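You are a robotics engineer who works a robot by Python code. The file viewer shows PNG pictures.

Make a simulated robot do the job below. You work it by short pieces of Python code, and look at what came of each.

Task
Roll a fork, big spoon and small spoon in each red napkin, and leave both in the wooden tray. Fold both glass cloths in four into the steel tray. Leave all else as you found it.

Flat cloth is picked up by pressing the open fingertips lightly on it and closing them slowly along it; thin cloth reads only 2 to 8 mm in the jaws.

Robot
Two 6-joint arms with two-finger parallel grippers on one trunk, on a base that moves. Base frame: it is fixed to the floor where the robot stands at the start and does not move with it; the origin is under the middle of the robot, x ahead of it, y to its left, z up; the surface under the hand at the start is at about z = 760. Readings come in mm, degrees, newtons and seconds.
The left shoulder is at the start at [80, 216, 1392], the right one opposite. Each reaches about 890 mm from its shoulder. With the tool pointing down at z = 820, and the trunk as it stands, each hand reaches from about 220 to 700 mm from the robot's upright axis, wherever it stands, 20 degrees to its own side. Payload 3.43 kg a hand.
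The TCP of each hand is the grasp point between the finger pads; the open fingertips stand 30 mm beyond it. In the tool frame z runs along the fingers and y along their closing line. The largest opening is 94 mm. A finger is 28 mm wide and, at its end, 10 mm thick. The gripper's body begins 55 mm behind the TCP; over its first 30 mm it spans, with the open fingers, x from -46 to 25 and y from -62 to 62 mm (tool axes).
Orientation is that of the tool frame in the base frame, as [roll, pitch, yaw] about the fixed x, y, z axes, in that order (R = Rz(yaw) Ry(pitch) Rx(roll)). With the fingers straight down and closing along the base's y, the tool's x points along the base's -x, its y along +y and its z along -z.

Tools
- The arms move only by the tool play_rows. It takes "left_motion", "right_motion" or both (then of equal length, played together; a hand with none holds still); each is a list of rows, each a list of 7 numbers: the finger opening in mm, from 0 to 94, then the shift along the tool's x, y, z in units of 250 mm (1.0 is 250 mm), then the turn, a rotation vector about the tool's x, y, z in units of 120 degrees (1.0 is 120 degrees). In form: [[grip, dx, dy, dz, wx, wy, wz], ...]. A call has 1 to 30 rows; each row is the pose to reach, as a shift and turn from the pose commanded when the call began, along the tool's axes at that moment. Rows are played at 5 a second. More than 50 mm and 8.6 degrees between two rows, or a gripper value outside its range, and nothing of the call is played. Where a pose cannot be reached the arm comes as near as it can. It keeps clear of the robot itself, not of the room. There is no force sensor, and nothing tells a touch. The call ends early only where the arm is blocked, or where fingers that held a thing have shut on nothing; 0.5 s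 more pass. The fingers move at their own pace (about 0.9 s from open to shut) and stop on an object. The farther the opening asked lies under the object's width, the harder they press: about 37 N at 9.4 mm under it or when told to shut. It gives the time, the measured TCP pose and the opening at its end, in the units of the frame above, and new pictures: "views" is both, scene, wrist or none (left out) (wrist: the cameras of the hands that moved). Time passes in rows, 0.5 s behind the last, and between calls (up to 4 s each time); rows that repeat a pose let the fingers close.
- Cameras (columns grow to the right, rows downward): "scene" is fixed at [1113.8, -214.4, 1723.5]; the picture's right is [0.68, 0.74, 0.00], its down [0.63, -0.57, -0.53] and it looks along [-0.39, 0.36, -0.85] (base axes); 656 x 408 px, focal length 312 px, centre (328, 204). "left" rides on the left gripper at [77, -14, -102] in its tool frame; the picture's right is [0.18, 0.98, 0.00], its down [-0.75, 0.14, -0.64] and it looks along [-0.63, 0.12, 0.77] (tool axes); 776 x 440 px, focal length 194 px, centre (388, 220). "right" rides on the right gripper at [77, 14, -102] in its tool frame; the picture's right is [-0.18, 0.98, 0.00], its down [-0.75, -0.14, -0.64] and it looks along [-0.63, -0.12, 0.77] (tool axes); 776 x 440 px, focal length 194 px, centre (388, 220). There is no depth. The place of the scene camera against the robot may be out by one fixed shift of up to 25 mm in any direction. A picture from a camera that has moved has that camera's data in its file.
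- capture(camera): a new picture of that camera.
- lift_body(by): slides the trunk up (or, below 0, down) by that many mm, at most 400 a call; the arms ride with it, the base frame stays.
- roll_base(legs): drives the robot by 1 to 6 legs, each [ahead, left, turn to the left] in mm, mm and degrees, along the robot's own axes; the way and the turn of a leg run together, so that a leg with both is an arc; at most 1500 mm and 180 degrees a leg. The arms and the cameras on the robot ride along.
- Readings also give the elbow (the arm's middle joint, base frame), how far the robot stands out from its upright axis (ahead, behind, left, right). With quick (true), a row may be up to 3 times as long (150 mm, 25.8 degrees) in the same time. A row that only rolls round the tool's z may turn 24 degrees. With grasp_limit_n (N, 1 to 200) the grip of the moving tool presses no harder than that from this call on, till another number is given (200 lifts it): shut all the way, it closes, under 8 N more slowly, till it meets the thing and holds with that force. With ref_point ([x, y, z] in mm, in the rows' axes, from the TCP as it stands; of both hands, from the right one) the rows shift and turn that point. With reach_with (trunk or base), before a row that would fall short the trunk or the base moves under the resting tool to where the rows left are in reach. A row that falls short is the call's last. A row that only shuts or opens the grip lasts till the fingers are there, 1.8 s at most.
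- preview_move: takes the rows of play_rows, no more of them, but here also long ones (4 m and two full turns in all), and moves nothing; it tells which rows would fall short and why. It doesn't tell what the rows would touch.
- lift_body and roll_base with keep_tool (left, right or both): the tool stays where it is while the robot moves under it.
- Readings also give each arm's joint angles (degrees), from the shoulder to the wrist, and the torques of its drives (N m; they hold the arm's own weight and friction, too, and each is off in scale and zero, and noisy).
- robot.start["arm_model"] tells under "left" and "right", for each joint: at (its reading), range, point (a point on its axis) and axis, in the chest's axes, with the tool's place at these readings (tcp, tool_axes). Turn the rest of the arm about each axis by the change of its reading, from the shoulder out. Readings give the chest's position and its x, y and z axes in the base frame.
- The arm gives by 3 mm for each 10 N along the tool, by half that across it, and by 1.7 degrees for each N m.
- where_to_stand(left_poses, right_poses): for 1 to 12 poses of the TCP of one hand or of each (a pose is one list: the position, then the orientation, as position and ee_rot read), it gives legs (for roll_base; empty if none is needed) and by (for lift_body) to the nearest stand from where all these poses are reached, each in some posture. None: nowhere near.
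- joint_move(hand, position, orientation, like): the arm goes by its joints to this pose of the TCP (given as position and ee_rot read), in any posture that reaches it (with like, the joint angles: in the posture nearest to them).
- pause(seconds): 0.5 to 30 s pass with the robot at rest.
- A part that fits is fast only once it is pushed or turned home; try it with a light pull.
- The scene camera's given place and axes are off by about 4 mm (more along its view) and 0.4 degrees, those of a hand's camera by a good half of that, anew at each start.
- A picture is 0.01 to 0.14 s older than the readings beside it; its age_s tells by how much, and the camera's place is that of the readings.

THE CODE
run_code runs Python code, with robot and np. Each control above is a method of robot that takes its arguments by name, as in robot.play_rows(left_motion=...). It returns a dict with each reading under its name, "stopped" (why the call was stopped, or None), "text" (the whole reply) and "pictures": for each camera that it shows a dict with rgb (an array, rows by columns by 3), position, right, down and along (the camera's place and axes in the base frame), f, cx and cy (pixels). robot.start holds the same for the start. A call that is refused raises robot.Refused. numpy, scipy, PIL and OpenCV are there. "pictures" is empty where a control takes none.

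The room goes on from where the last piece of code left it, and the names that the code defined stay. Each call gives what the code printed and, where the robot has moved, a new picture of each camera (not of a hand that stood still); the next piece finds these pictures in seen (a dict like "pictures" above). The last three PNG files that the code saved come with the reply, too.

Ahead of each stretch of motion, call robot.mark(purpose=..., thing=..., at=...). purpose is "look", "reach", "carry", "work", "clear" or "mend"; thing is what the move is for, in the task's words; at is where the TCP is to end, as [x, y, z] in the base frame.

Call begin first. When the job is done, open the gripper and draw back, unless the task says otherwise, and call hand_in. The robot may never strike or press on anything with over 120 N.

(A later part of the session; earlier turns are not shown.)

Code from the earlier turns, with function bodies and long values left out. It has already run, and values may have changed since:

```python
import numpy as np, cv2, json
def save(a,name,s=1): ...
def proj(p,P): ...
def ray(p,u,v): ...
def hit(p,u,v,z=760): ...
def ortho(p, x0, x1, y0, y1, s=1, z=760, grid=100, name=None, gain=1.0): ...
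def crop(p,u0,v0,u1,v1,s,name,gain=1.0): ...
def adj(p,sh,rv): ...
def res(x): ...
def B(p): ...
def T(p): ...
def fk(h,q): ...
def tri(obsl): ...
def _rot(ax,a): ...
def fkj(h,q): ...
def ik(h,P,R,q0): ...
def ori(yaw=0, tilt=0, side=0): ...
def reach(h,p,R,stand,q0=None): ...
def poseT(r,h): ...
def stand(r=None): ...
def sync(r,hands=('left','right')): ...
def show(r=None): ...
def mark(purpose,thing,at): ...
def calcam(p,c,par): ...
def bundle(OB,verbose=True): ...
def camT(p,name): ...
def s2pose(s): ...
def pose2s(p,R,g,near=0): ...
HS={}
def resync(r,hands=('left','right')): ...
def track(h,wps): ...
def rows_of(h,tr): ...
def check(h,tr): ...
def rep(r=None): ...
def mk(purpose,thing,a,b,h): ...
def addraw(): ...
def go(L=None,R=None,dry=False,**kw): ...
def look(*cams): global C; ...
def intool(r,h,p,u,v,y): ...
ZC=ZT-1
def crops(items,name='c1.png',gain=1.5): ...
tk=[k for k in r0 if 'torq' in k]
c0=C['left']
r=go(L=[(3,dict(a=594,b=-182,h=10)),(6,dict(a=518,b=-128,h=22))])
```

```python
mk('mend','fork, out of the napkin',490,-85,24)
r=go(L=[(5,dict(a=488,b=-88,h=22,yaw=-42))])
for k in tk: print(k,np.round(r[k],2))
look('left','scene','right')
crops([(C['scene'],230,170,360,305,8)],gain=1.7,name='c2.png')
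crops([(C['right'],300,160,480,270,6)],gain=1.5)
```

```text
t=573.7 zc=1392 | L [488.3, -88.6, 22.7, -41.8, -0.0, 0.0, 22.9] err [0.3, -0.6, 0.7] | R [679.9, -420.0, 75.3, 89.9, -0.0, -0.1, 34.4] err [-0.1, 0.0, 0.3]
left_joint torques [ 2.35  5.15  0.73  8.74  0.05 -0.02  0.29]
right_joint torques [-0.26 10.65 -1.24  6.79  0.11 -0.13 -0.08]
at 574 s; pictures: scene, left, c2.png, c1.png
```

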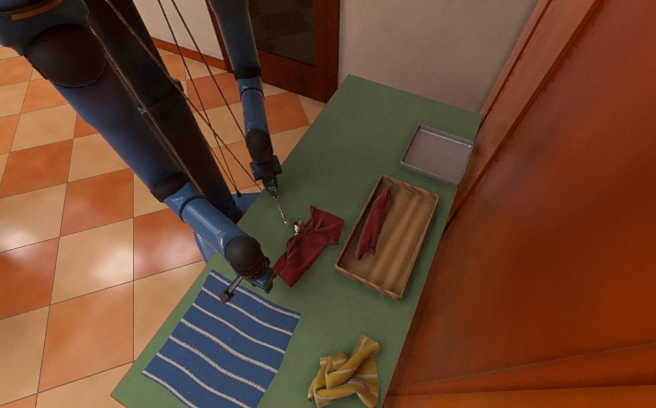

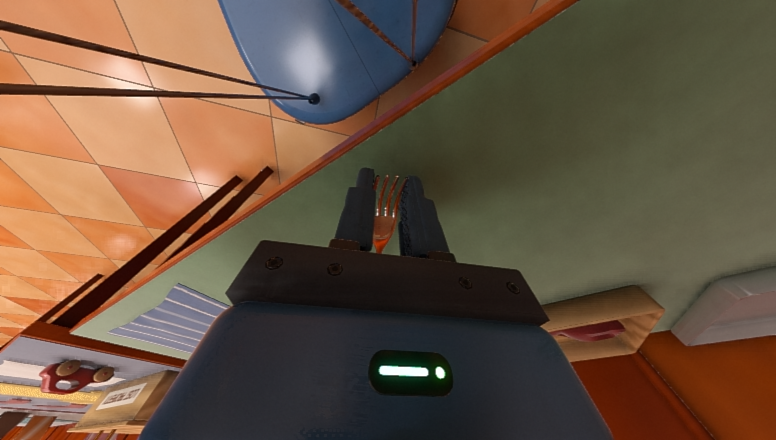

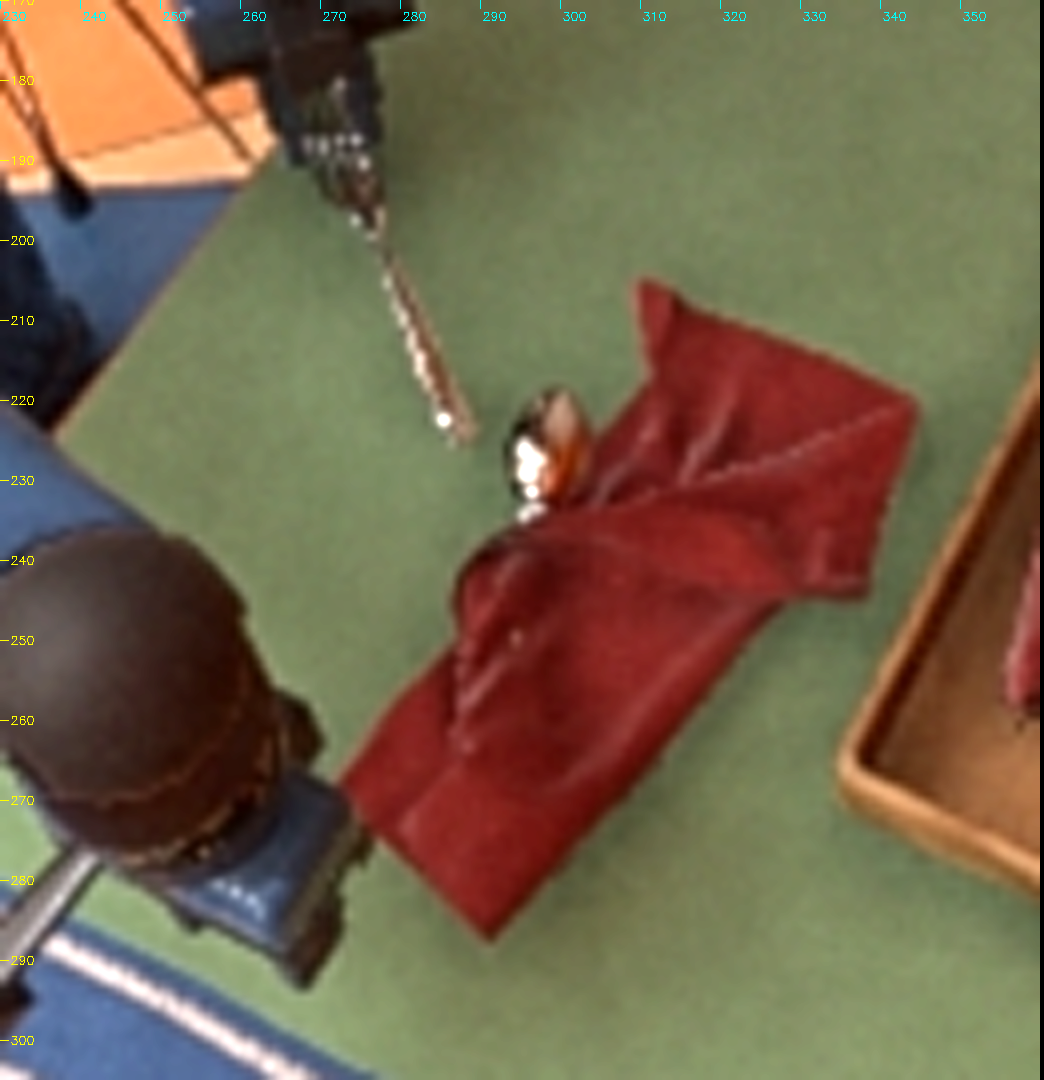

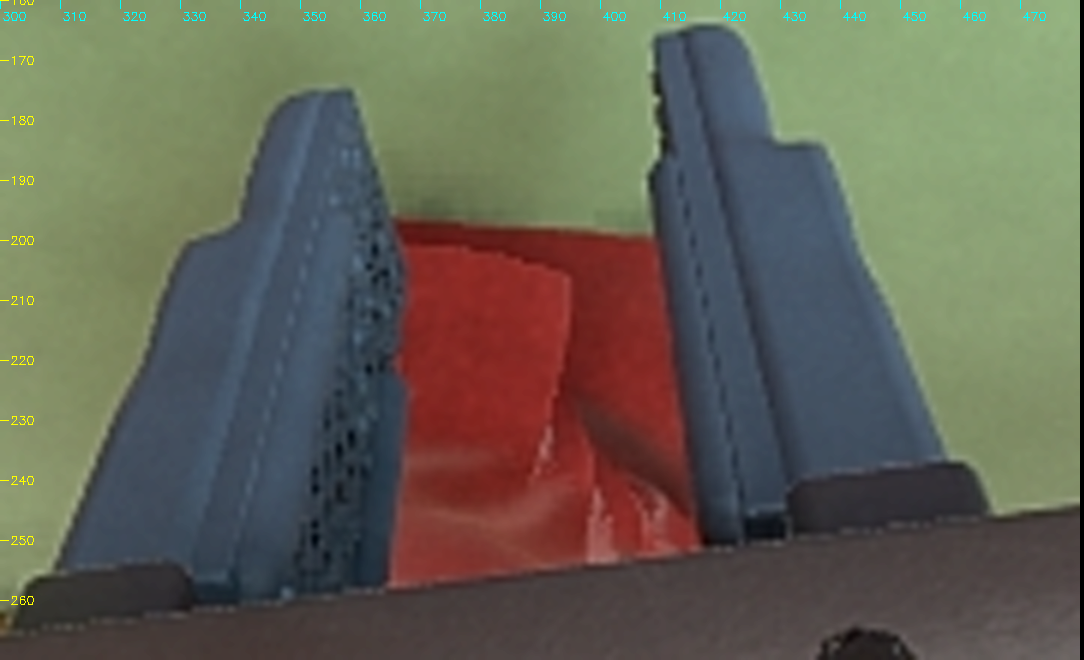

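```python
mk('mend','fork, set it aside',560,175,2.5)
r=go(L=[(3,dict(a=500,b=-40,h=42,yaw=-55)),(6,dict(a=555,b=160,h=36,yaw=-88)),(2,dict(a=560,b=175,h=14,yaw=-90)),(2,dict(h=2.2)),(1,dict(g=40))])
mk('mend','spoons, out of the napkin',655,-190,60)
r=go(L=[(3,dict(h=55,b=165)),(10,dict(a=662,b=-195,h=62,yaw=-65,g=52))],R=[(6,dict()),(7,dict(a=668,b=-340,h=70))])
look('left','scene','right')
a=ortho(C['left'],580,760,-280,-100,5,z=ZC+7,grid=25,gain=1.5,name='o2.png')
b=ortho(C['right'],600,800,-400,-220,4,z=ZC+2,grid=25,gain=1.6,name='o1.png')
```

```text
t=577.0 zc=1392 | L [560.5, 174.8, 2.6, -89.8, 0.2, 0.1, 40.0] err [0.5, -0.2, 0.4] | R [680.0, -420.0, 75.2, 89.9, -0.0, -0.1, 34.4] err [0.0, -0.0, 0.2]
t=580.6 zc=1392 | L [662.6, -195.4, 63.1, -65.0, 0.1, -0.0, 52.2] err [0.6, -0.4, 1.1] | R [668.1, -340.0, 69.6, 89.9, -0.1, -0.1, 34.4] err [0.1, 0.0, -0.4]
at 581 s; pictures: scene, right, left, o2.png, o1.png
```

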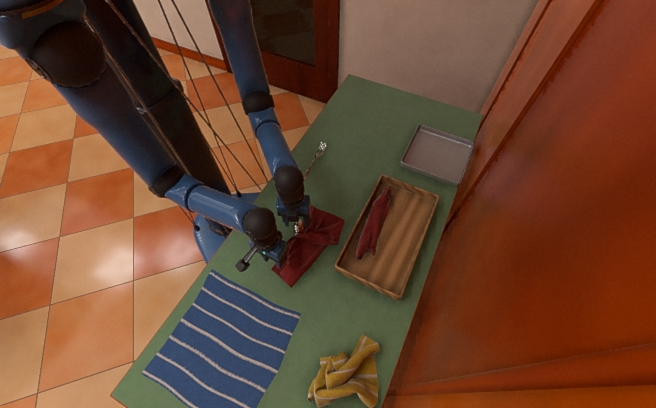

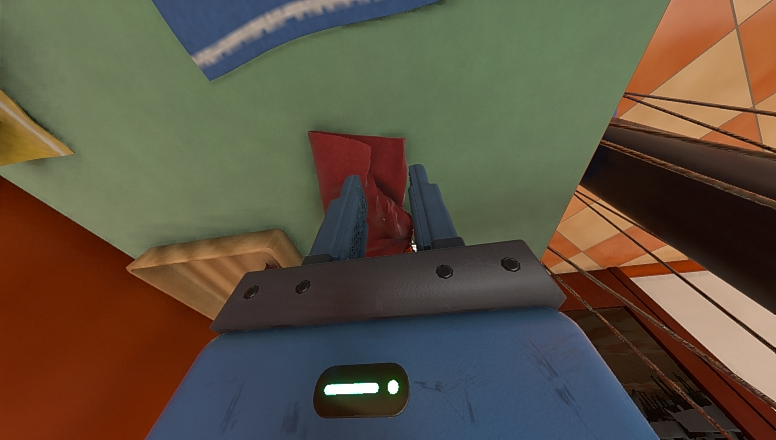

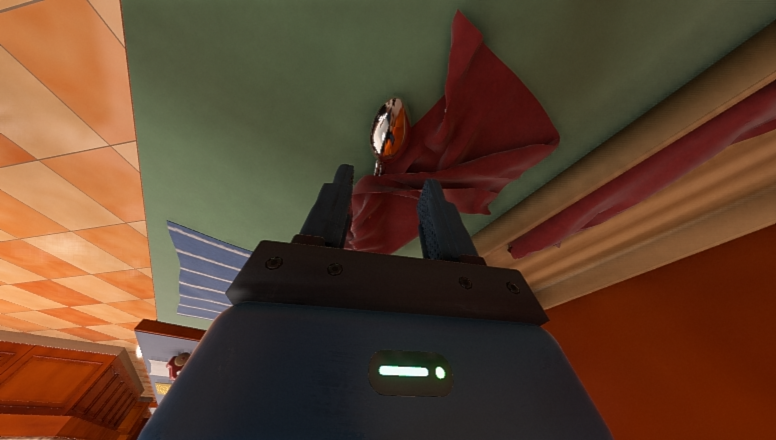

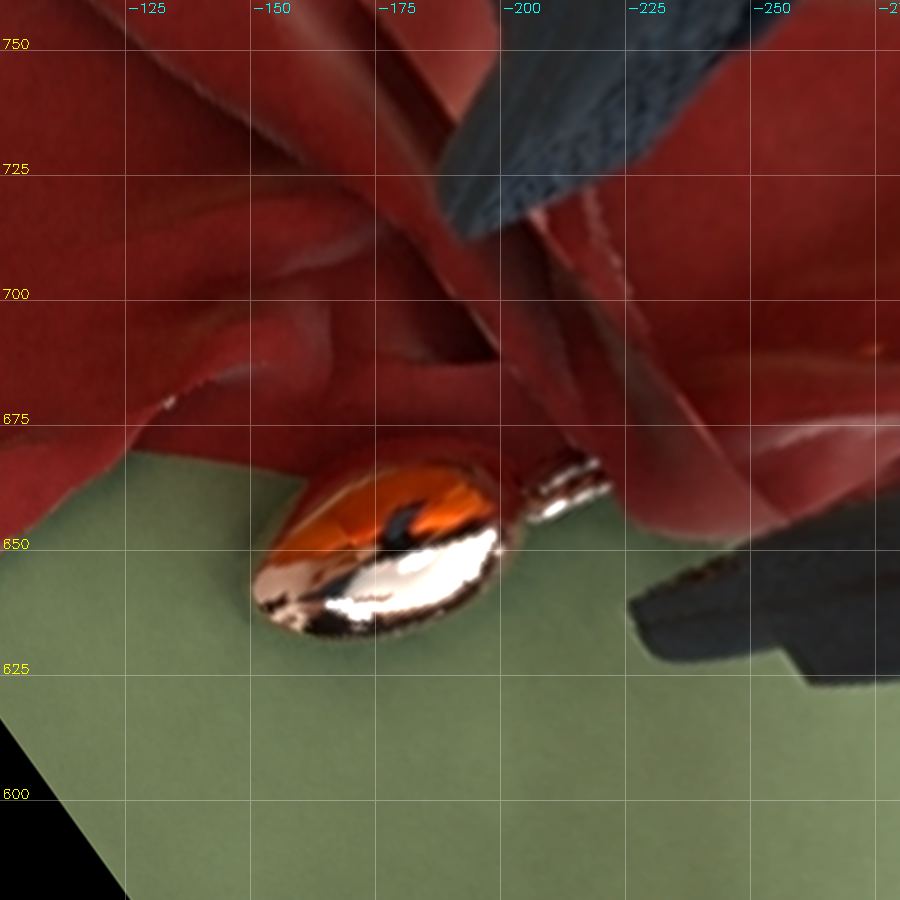

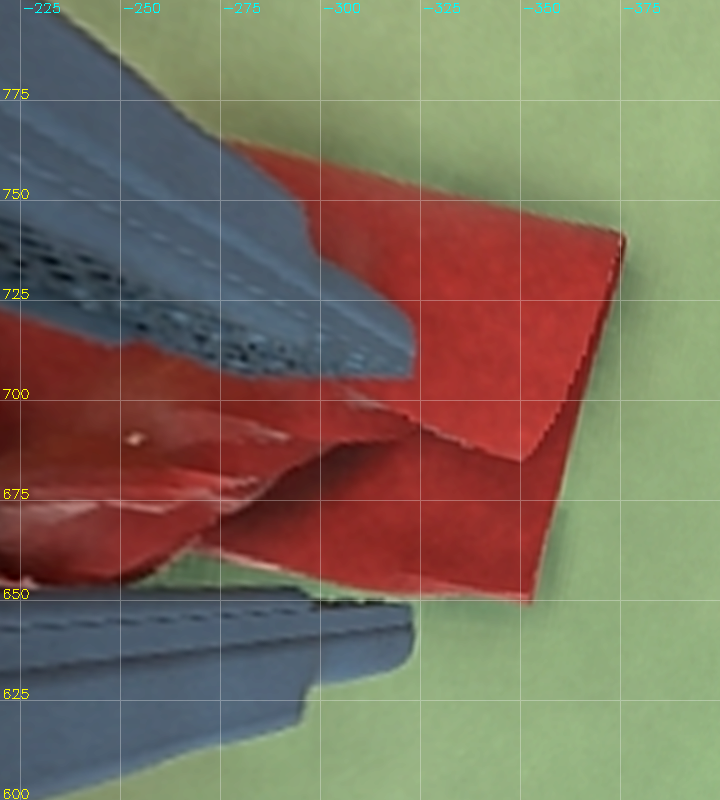

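```python
mk('mend','spoons, out of the napkin',653,-177,0)
r=go(L=[(4,dict(a=652.5,b=-177,h=18,yaw=-66,g=49)),(2,dict(h=-0.8))],R=[(4,dict(a=668,b=-336,h=14,g=27)),(2,dict(h=-3))])
r=go(L=[(2,dict(g=0))],R=[(2,dict(g=0))],grasp_limit_n=30)
look('left','right'); c0=dict(C)
crops([(c0['left'],300,100,500,260,4),(c0['right'],290,110,490,260,4)],gain=1.5)
```

```text
t=582.2 zc=1392 | L [653.0, -177.2, 0.3, -66.0, 0.1, -0.1, 49.2] err [0.5, -0.2, 1.1] | R [668.6, -336.2, -0.2, 89.8, 0.1, -0.2, 27.4] err [0.6, -0.2, 2.8]
t=583.7 zc=1392 | L [652.5, -176.5, -0.1, -66.0, 0.3, -0.1, 37.7] err [-0.0, 0.5, 0.7] | R [669.8, -335.9, -0.2, 89.8, 0.3, 0.1, 1.9] err [1.8, 0.1, 2.8]
at 584 s; pictures: scene, right, left, c1.png
```

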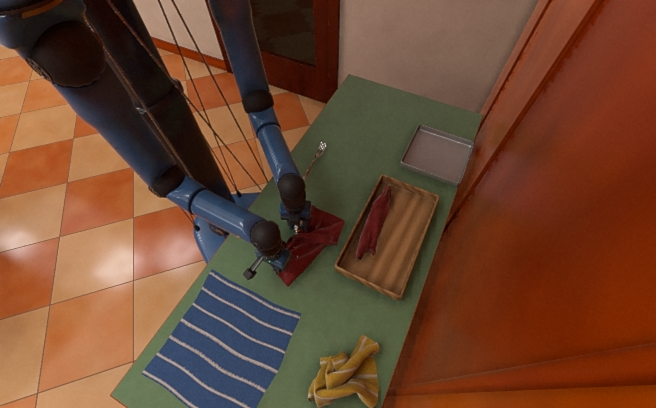

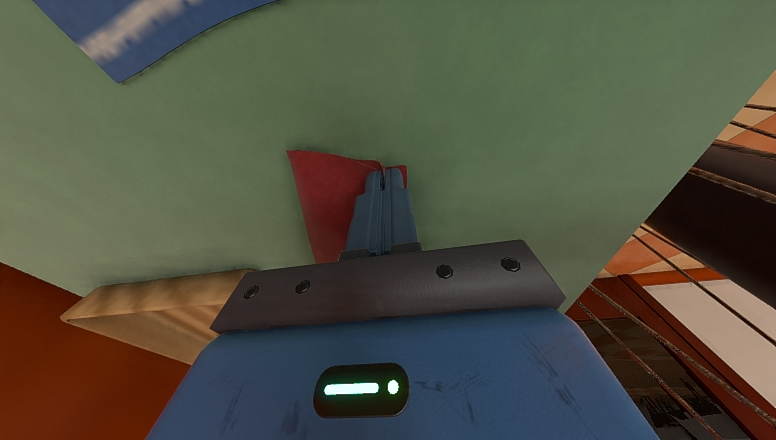

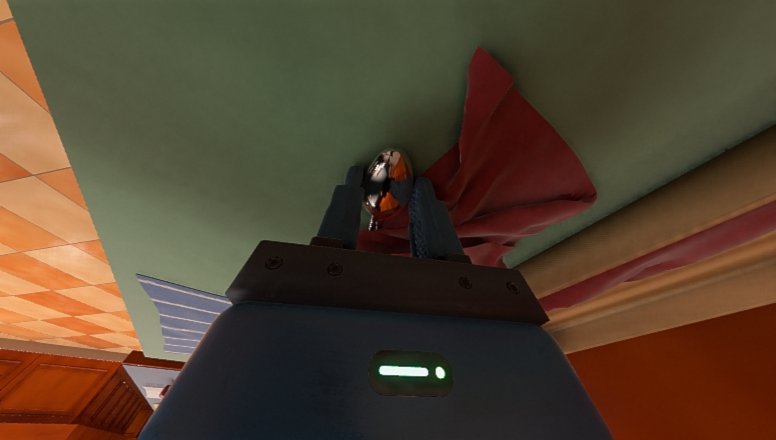

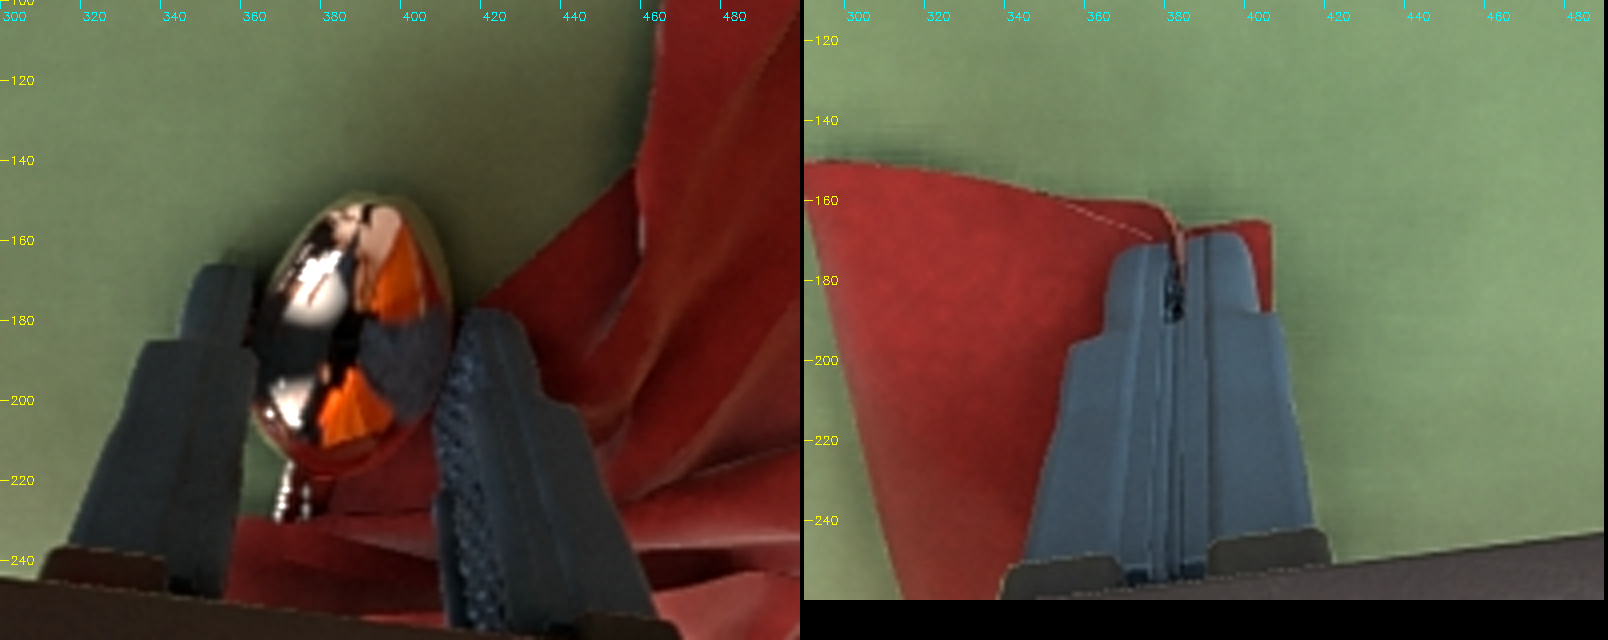

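```python
mk('mend','spoons, out of the napkin',612,-45,1.5)
r=go(L=[(3,dict(a=644,b=-158,h=1.2)),(6,dict(a=618,b=-95,h=1.2,yaw=-69)),(4,dict(a=612,b=-48,h=1.2,yaw=-76))])
for k in tk: print(k,np.round(r[k],2))
look('left','scene','right')
crops([(C['scene'],250,160,370,305,7)],gain=1.7,name='c2.png')
crops([(C['left'],300,100,500,260,4)],gain=1.5)
```

```text
t=586.7 zc=1392 | L [612.3, -48.0, 1.9, -75.8, 0.3, -0.1, 37.7] err [0.3, -0.0, 0.7] | R [669.6, -335.9, -0.1, 89.8, 0.2, 0.2, 1.9] err [1.6, 0.1, 2.9]
left_joint torques [ 2.09  7.52  0.74  8.63 -0.11  0.05  0.28]
right_joint torques [ 0.11  5.51 -0.89  3.39 -0.24 -0.47 -0.07]
at 587 s; pictures: scene, left, c2.png, c1.png
```

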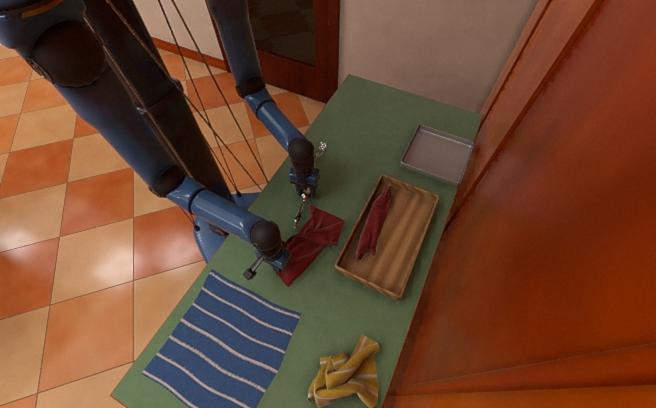

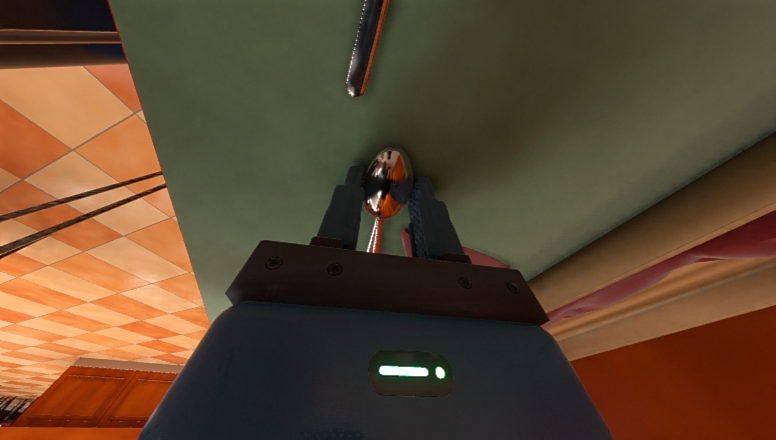

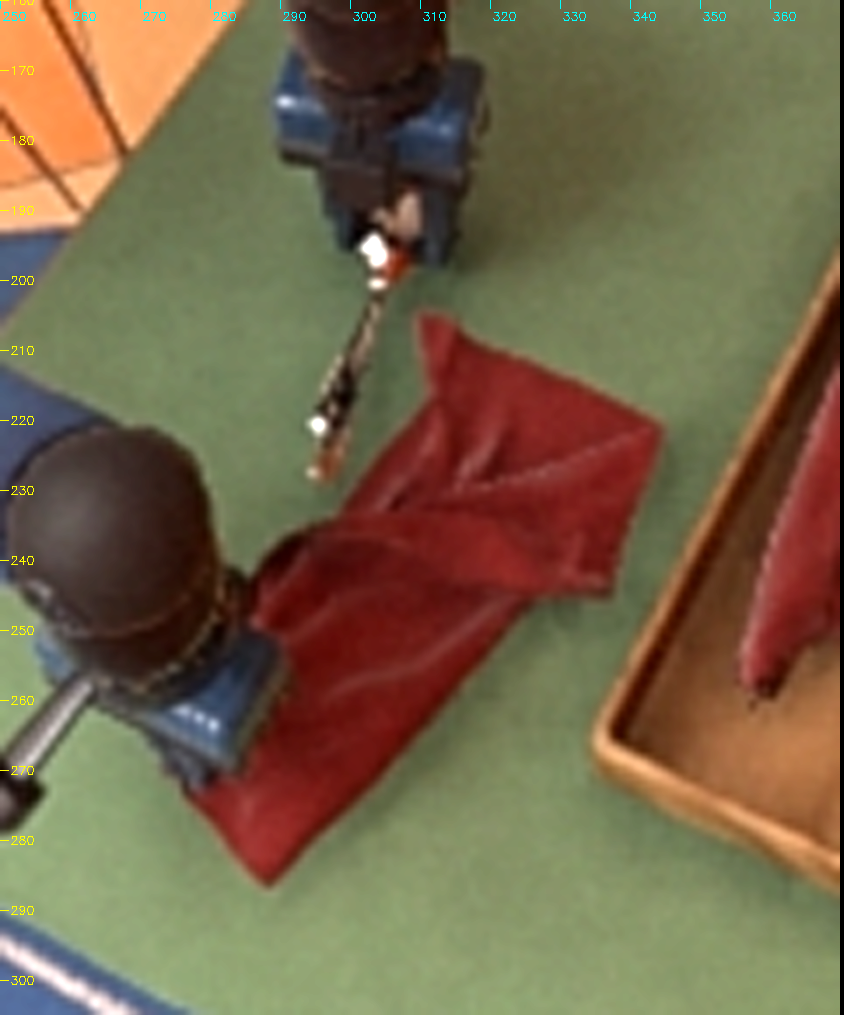

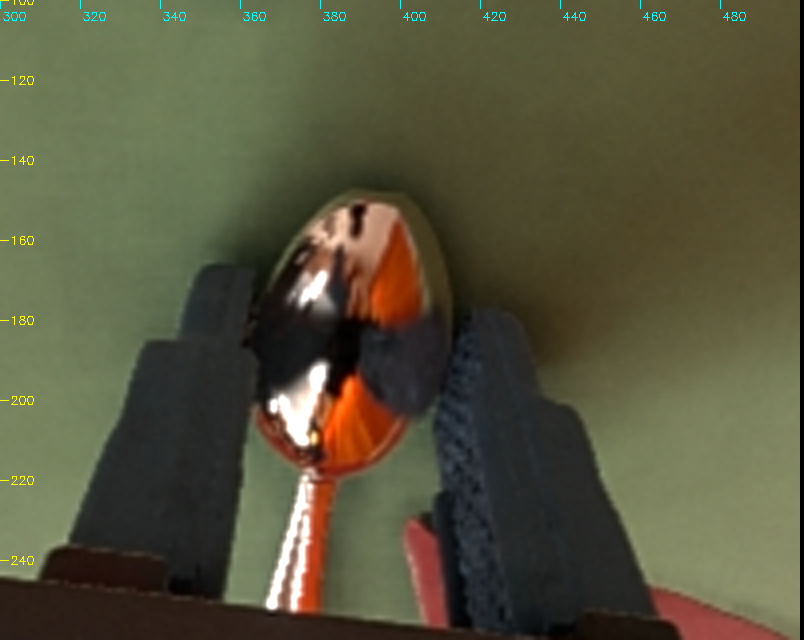

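```python
mk('mend','spoons, set them aside',640,175,1)
r=go(L=[(3,dict(a=617,b=0,h=1,yaw=-84)),(3,dict(a=622,b=70,yaw=-90)),(5,dict(a=640,b=175,h=0.3)),(1,dict(g=54))])
mk('mend','second red napkin, near-left corner',670,-100,55)
r=go(L=[(3,dict(h=50,b=168)),(7,dict(a=672,b=-112,h=62,g=36))])
look('left','scene','right')
a=ortho(C['left'],600,820,-200,0,4,z=ZC+4,grid=25,gain=1.8,name='o2.png')
crops([(C['scene'],270,120,370,260,7)],gain=1.7,name='c2.png')
```

```text
t=589.5 zc=1392 | L [639.9, 175.3, 0.9, -90.2, 0.2, 0.1, 54.0] err [-0.1, 0.3, 0.6] | R [669.6, -335.8, -0.1, 89.8, 0.2, 0.2, 1.9] err [1.6, 0.2, 2.9]
t=592.0 zc=1392 | L [671.7, -112.0, 62.9, -90.2, -0.1, 0.0, 35.9] err [-0.3, -0.0, 0.9] | R [669.7, -336.0, -0.1, 89.8, 0.2, 0.2, 1.9] err [1.7, 0.0, 2.9]
at 592 s; pictures: scene, left, o2.png, c2.png
```

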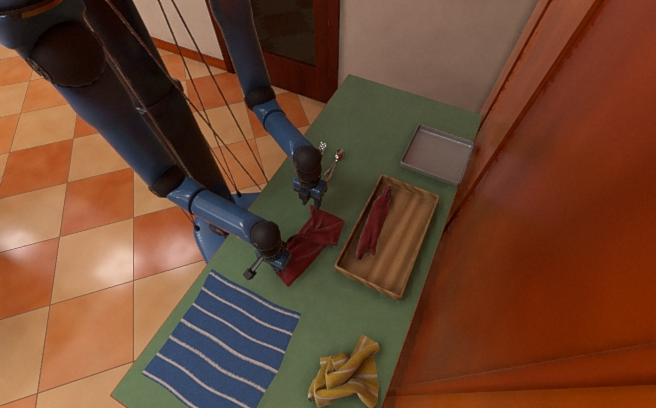

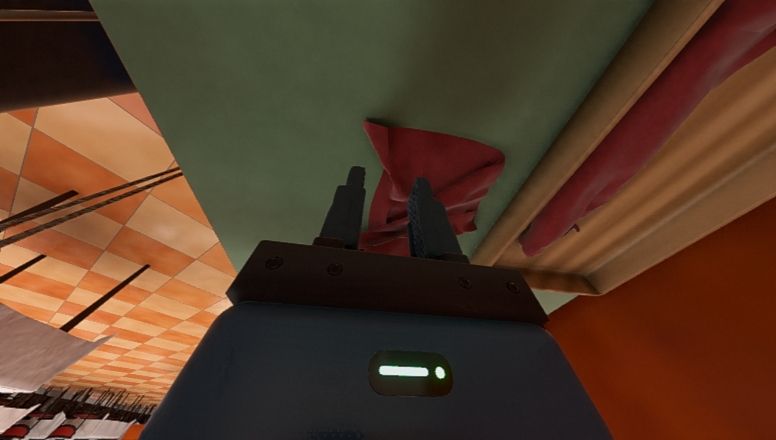

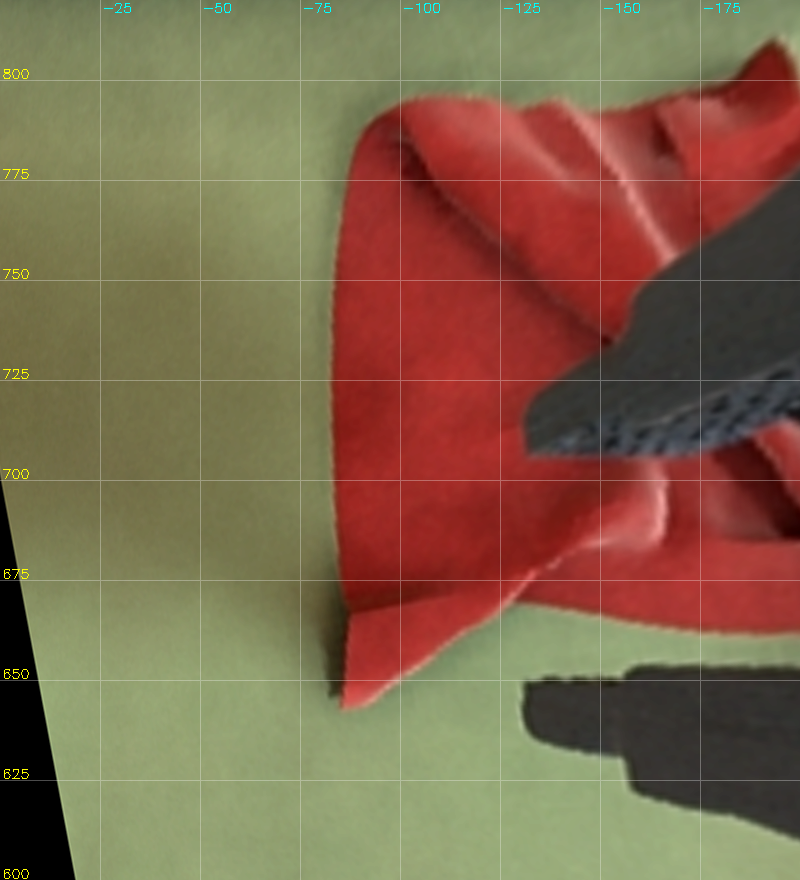

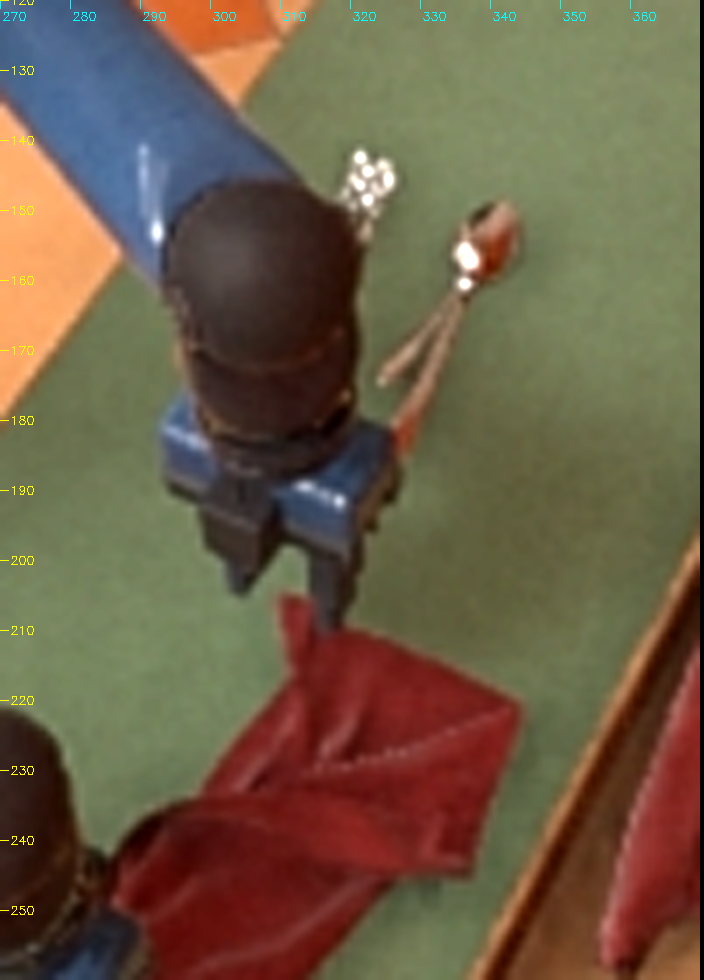

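```python
mk('mend','second red napkin, near-left corner',669,-99,-3)
r=go(L=[(3,dict(a=669,b=-99,h=24,g=34)),(3,dict(h=-3.6))])
r=go(L=[(2,dict(g=0))],R=[(2,dict())],grasp_limit_n=200)
assert r['left_grip_width']>1 and r['right_grip_width']>1
mk('mend','second red napkin, hang it to unfold',775,-97,335)
r=go(L=[(5,dict(a=675,b=-98,h=90,tilt=8)),(6,dict(a=715,b=-97,h=230,tilt=30)),(6,dict(a=778,h=335,tilt=45))],
     R=[(5,dict(a=675,b=-345,h=90,tilt=8)),(6,dict(a=715,b=-355,h=230,tilt=30)),(6,dict(a=778,b=-357,h=335,tilt=45))])
for k in tk: print(k,np.round(r[k],2))
look('left','scene','right')
crops([(C['scene'],260,140,400,300,6)],gain=1.6)
crops([(C['left'],180,60,430,260,3),(C['right'],350,60,600,260,3)],gain=1.7,name='c2.png')
```

```text
t=593.5 zc=1392 | L [669.6, -98.7, -0.9, -90.1, -0.1, -0.1, 32.9] err [0.6, 0.3, 2.7] | R [669.5, -336.0, -0.1, 89.8, 0.3, 0.1, 1.9] err [1.5, 0.0, 2.9]
t=595.7 zc=1392 | L [669.9, -99.4, -0.5, -90.0, 0.2, -0.2, 2.2] err [0.9, -0.4, 3.1] | R [669.5, -336.0, -0.1, 89.8, 0.2, 0.1, 1.9] err [1.5, 0.0, 2.9]
t=599.5 zc=1392 | L [779.0, -96.8, 335.9, -89.8, 45.0, 0.1, 1.9] err [1.0, 0.2, 0.9] | R [778.2, -357.0, 334.9, 90.0, 44.9, -0.1, 1.9] err [0.2, -0.0, -0.1]
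left_joint torques [ 2.05 11.98  0.67  8.05 -0.42  0.86  0.25]
right_joint torques [ 0.35  9.1  -1.49  5.65  0.05  0.92 -0.08]
at 600 s; pictures: scene, right, left, c1.png, c2.png
```

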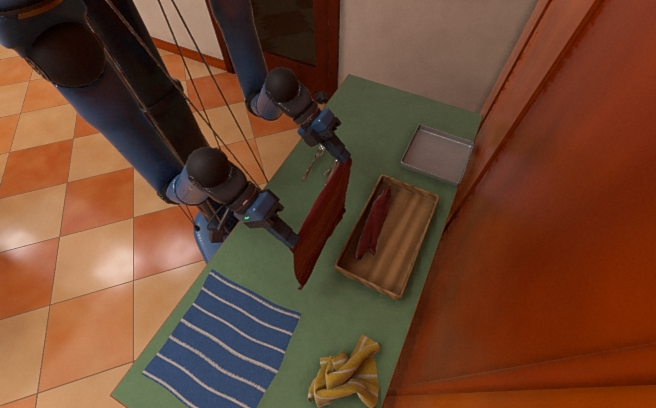

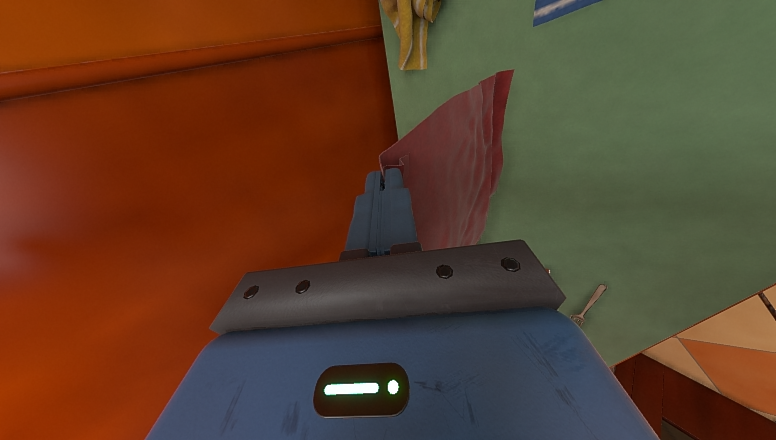

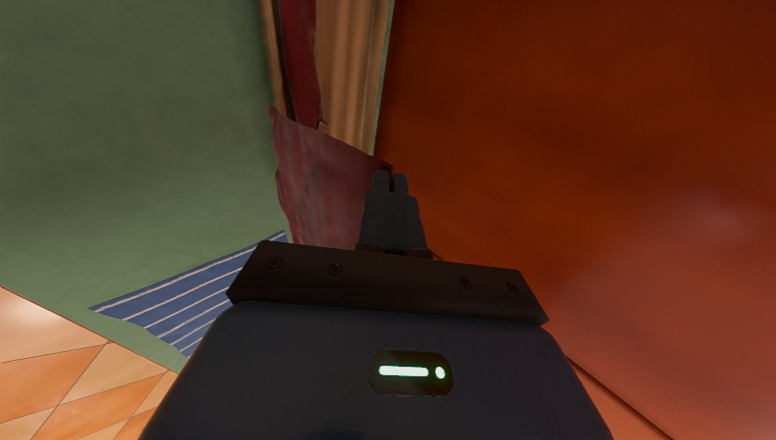

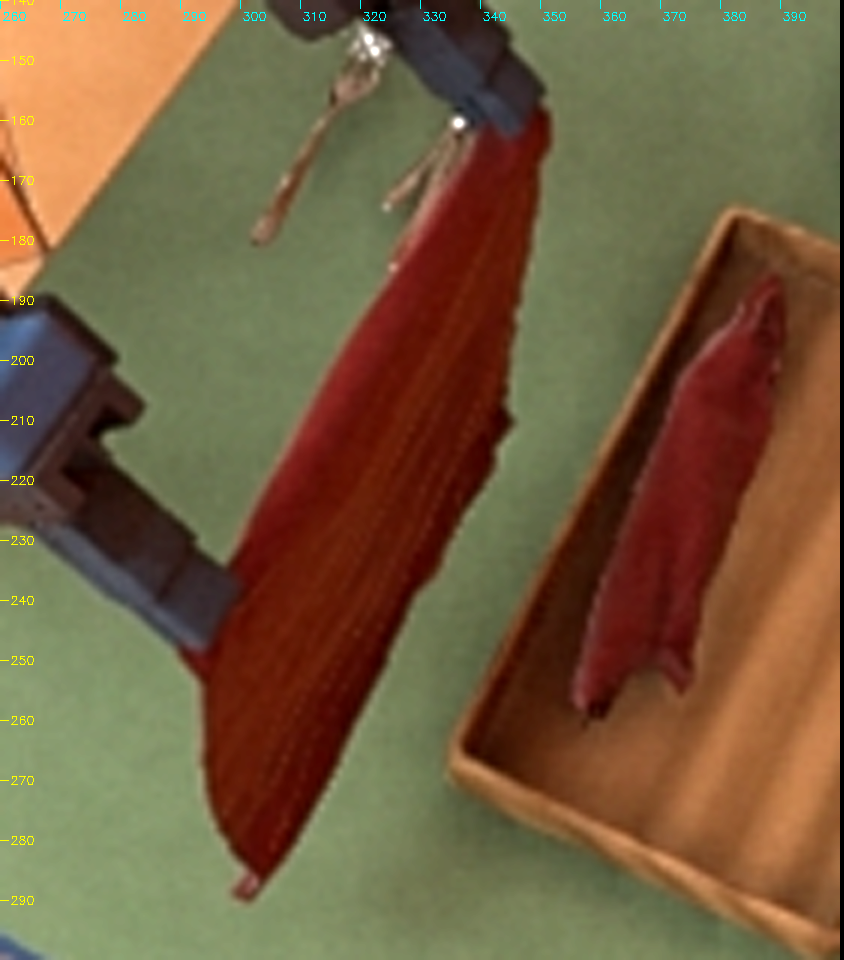

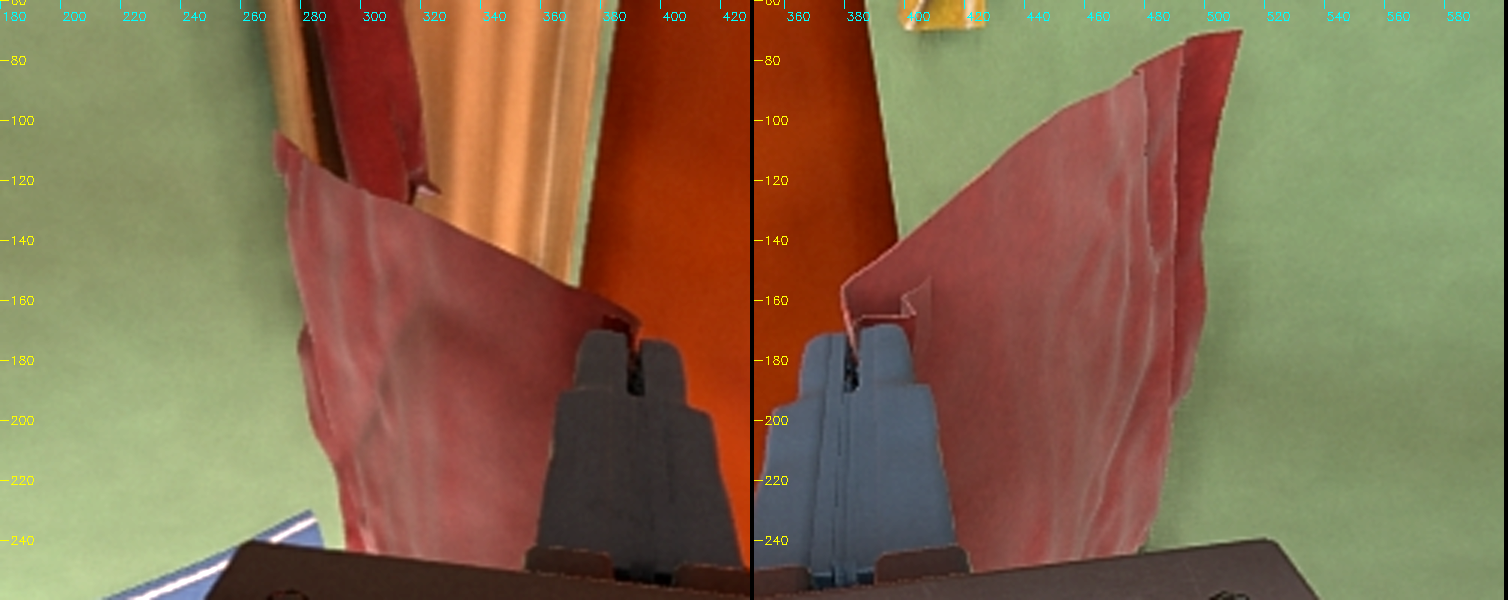

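```python
path=[(4,792,282,40),(4,735,236,36),(5,640,140,26),(4,562,54,20),(4,516,9,12)]
mk('mend','second red napkin, lay it flat',516,-97,9)
r=go(L=[(n,dict(a=a,b=-95,h=h,tilt=t)) for n,a,h,t in path],R=[(n,dict(a=a,b=-359,h=h,tilt=t)) for n,a,h,t in path])
mk('clear','second red napkin',560,-110,90)
r=go(L=[(2,dict(g=20,h=11)),(3,dict(a=505,h=50,b=-92)),(5,dict(a=600,b=-100,h=100,tilt=0,g=30))],R=[(2,dict(g=20,h=11)),(3,dict(a=505,b=-362,h=50)),(5,dict(a=620,b=-350,h=100,tilt=0,g=30))])
look('left','scene','right')
a=ortho(C['left'],460,820,-230,-30,2.5,z=ZC+2,grid=25,gain=1.9); b=ortho(C['right'],460,820,-420,-220,2.5,z=ZC+2,grid=25,gain=1.7)
save(np.hstack([a,b]),'o2.png')
im=ortho(C['scene'],440,860,-440,260,1.6,z=ZC+3,grid=50,gain=1.7,name='o1.png')
```

```text
t=604.7 zc=1392 | L [516.6, -95.1, 10.1, -89.8, 12.0, 0.0, 1.9] err [0.6, -0.1, 1.1] | R [515.7, -358.3, 8.4, 89.7, 12.2, -0.2, 1.9] err [-0.3, 0.7, -0.6]
t=606.5 zc=1392 | L [508.3, -92.8, 35.9, -89.8, 12.0, 0.0, 20.0] err [-91.7, 7.2, -64.1] | R [508.7, -360.9, 31.5, 89.7, 12.2, -0.2, 20.4] err [-111.3, -10.9, -68.5]
at 607 s; pictures: scene, right, left, o2.png, o1.png
```

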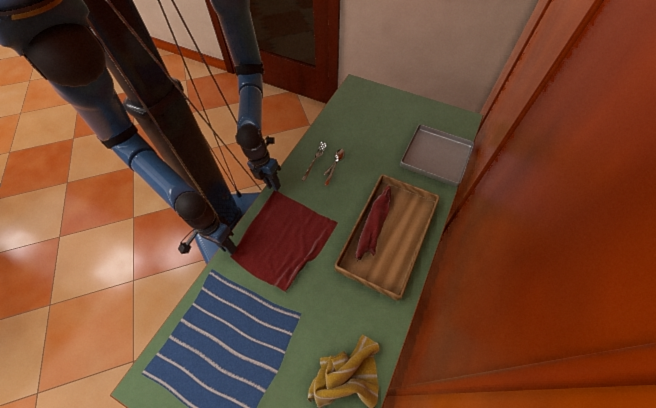

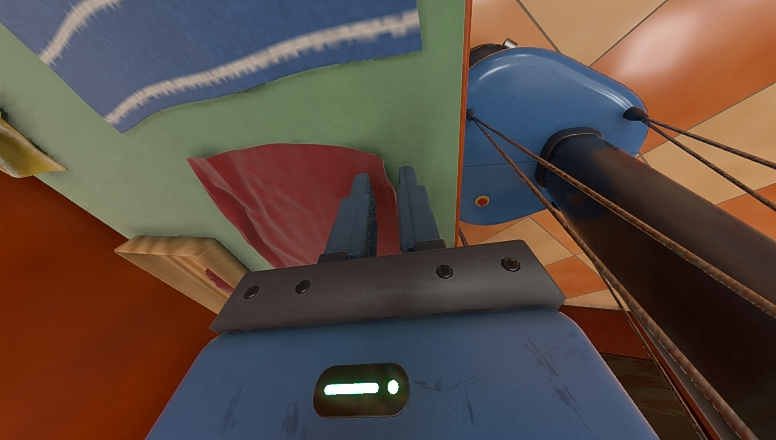

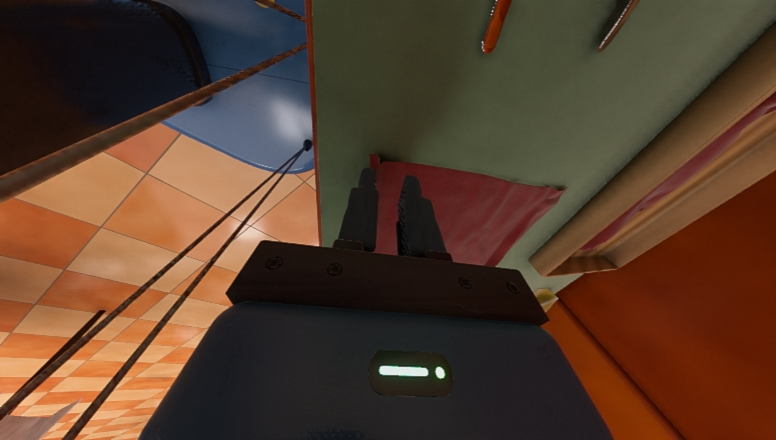

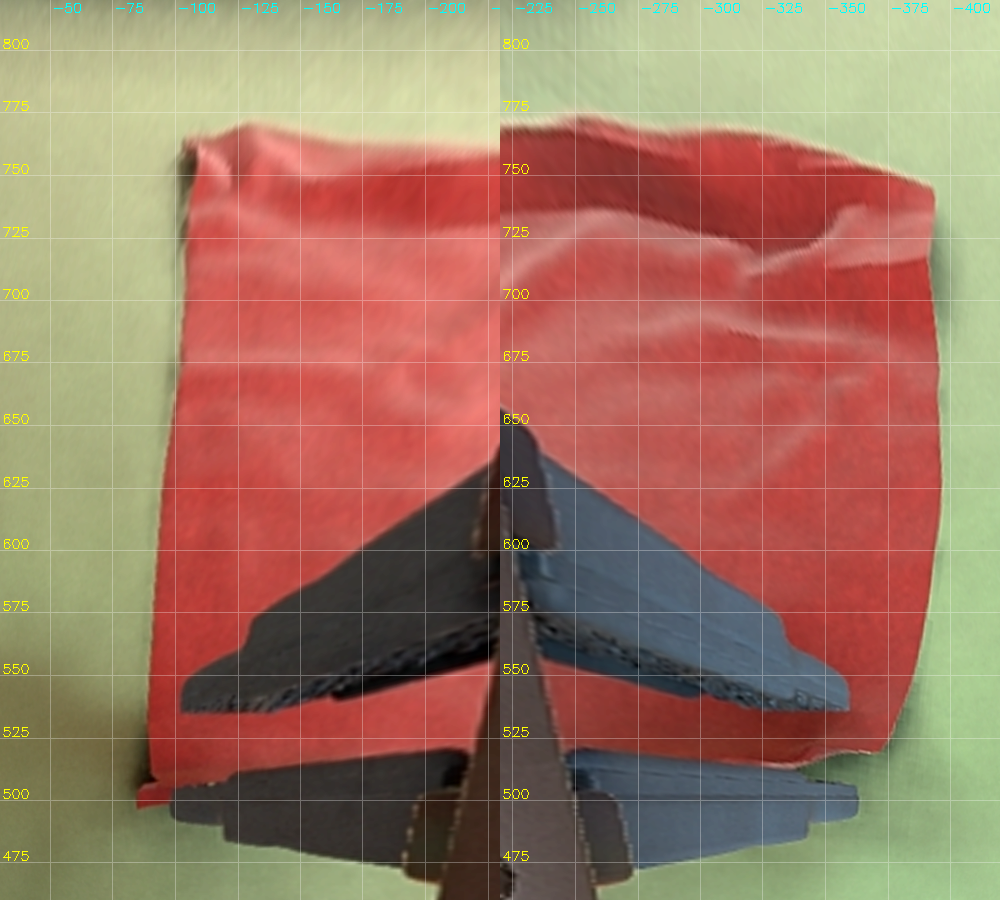

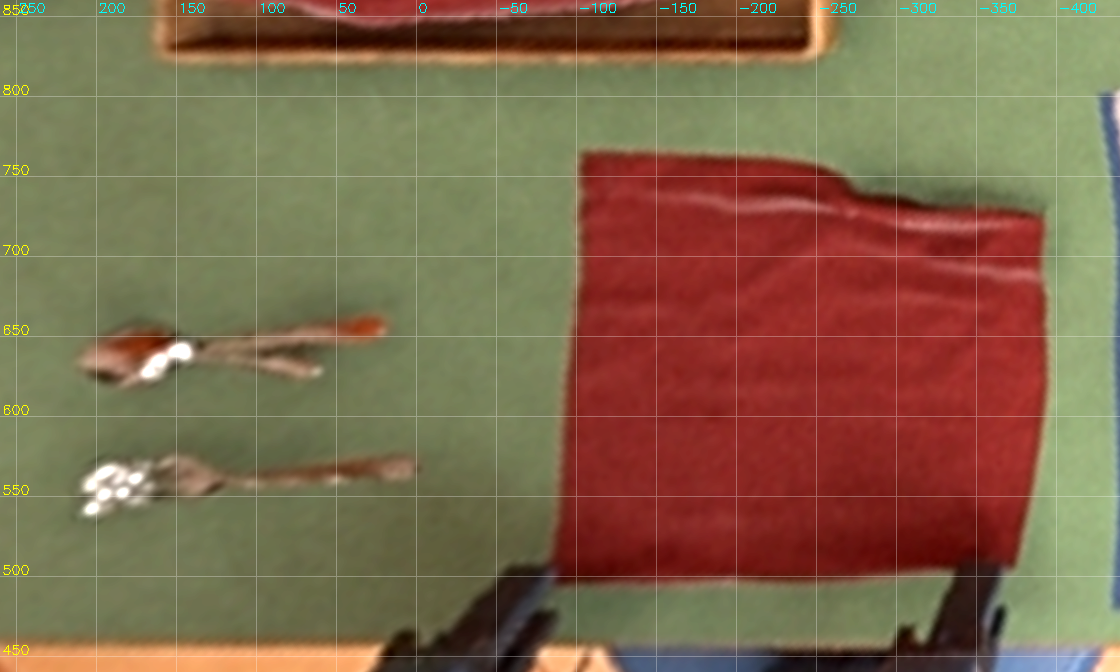

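```python
print(r['text'][600:])
resync(r); HS['left'][6]=20; HS['right'][6]=20; print(HS)
crops([(C['right'],170,120,400,270,6)],gain=1.6)
```

```text
ow 4 (row 4: the arm would meet the robot's body; short by 3.0 mm and 0.0 degrees)
left joints allow a turn about the tool's z of: [130.0, -200.0]
right joints allow a turn about the tool's z of: [0.0, -60.0]
trunk travel left (down, up): [-724.0, 116.0]
robot x, y, heading: [271.3, -13.2, 20.9]
stands out: [300.0, 390.0, 370.0, 360.0]
chest position: [270.3, -16.0, 1391.9]
chest axes: [[0.9348, 0.3553, -0.0003], [-0.3553, 0.9348, 0.0001], [0.0003, 0.0, 1.0]]
{'left': array([508.3 , -92.77,  35.86, -89.76,  12.  ,   0.05,  20.  ]), 'right': array([ 508.7 , -360.94,   31.48,   89.72,   12.2 ,   -0.16,   20.  ])}
at 607 s; pictures: c1.png
```

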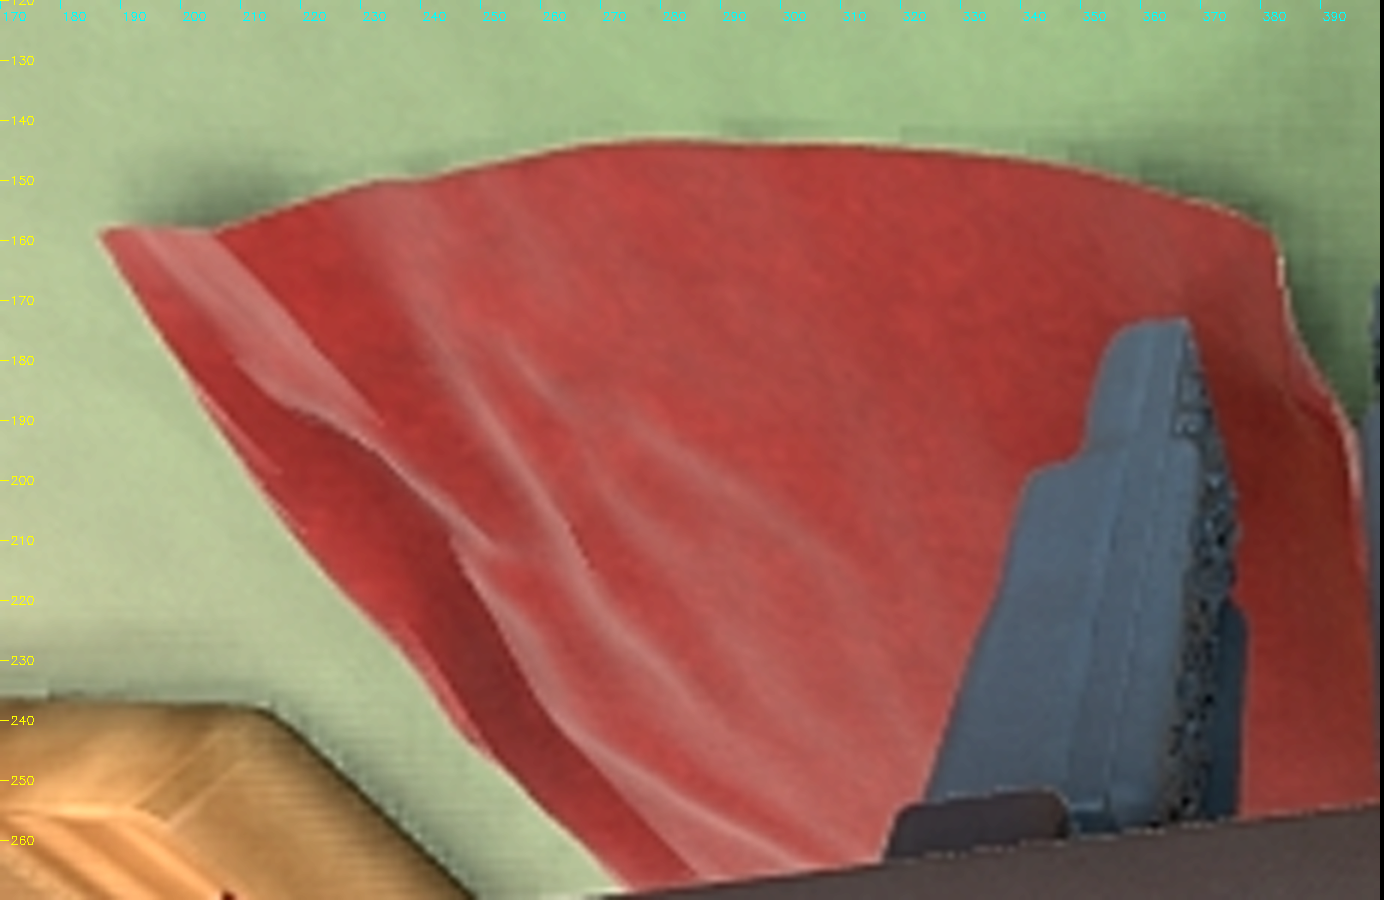

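```python
mk('mend','second red napkin, tucked far edge',715,-350,70)
r=go(L=[(3,dict(a=535,h=62,tilt=9)),(6,dict(a=725,b=-135,h=72,tilt=0,g=30,yaw=-90))],R=[(3,dict(a=535,h=60,tilt=9)),(6,dict(a=725,b=-335,h=72,tilt=0,g=30,yaw=90,side=0))])
look('left','scene','right')
a=ortho(C['left'],620,820,-230,-50,3.5,z=ZC+3,grid=25,gain=1.9); b=ortho(C['right'],620,820,-420,-240,3.5,z=ZC+3,grid=25,gain=1.7)
save(np.hstack([a,b]),'o2.png')
crops([(C['left'],330,70,480,230,5),(C['right'],300,50,450,210,5)],gain=1.8)
```

```text
t=609.0 zc=1392 | L [724.8, -136.0, 72.6, -90.3, 0.2, 0.2, 30.0] err [-0.2, -1.0, 0.6] | R [724.8, -334.4, 72.4, 90.1, -0.1, -0.1, 30.3] err [-0.2, 0.6, 0.4]
at 609 s; pictures: scene, right, left, o2.png, c1.png
```

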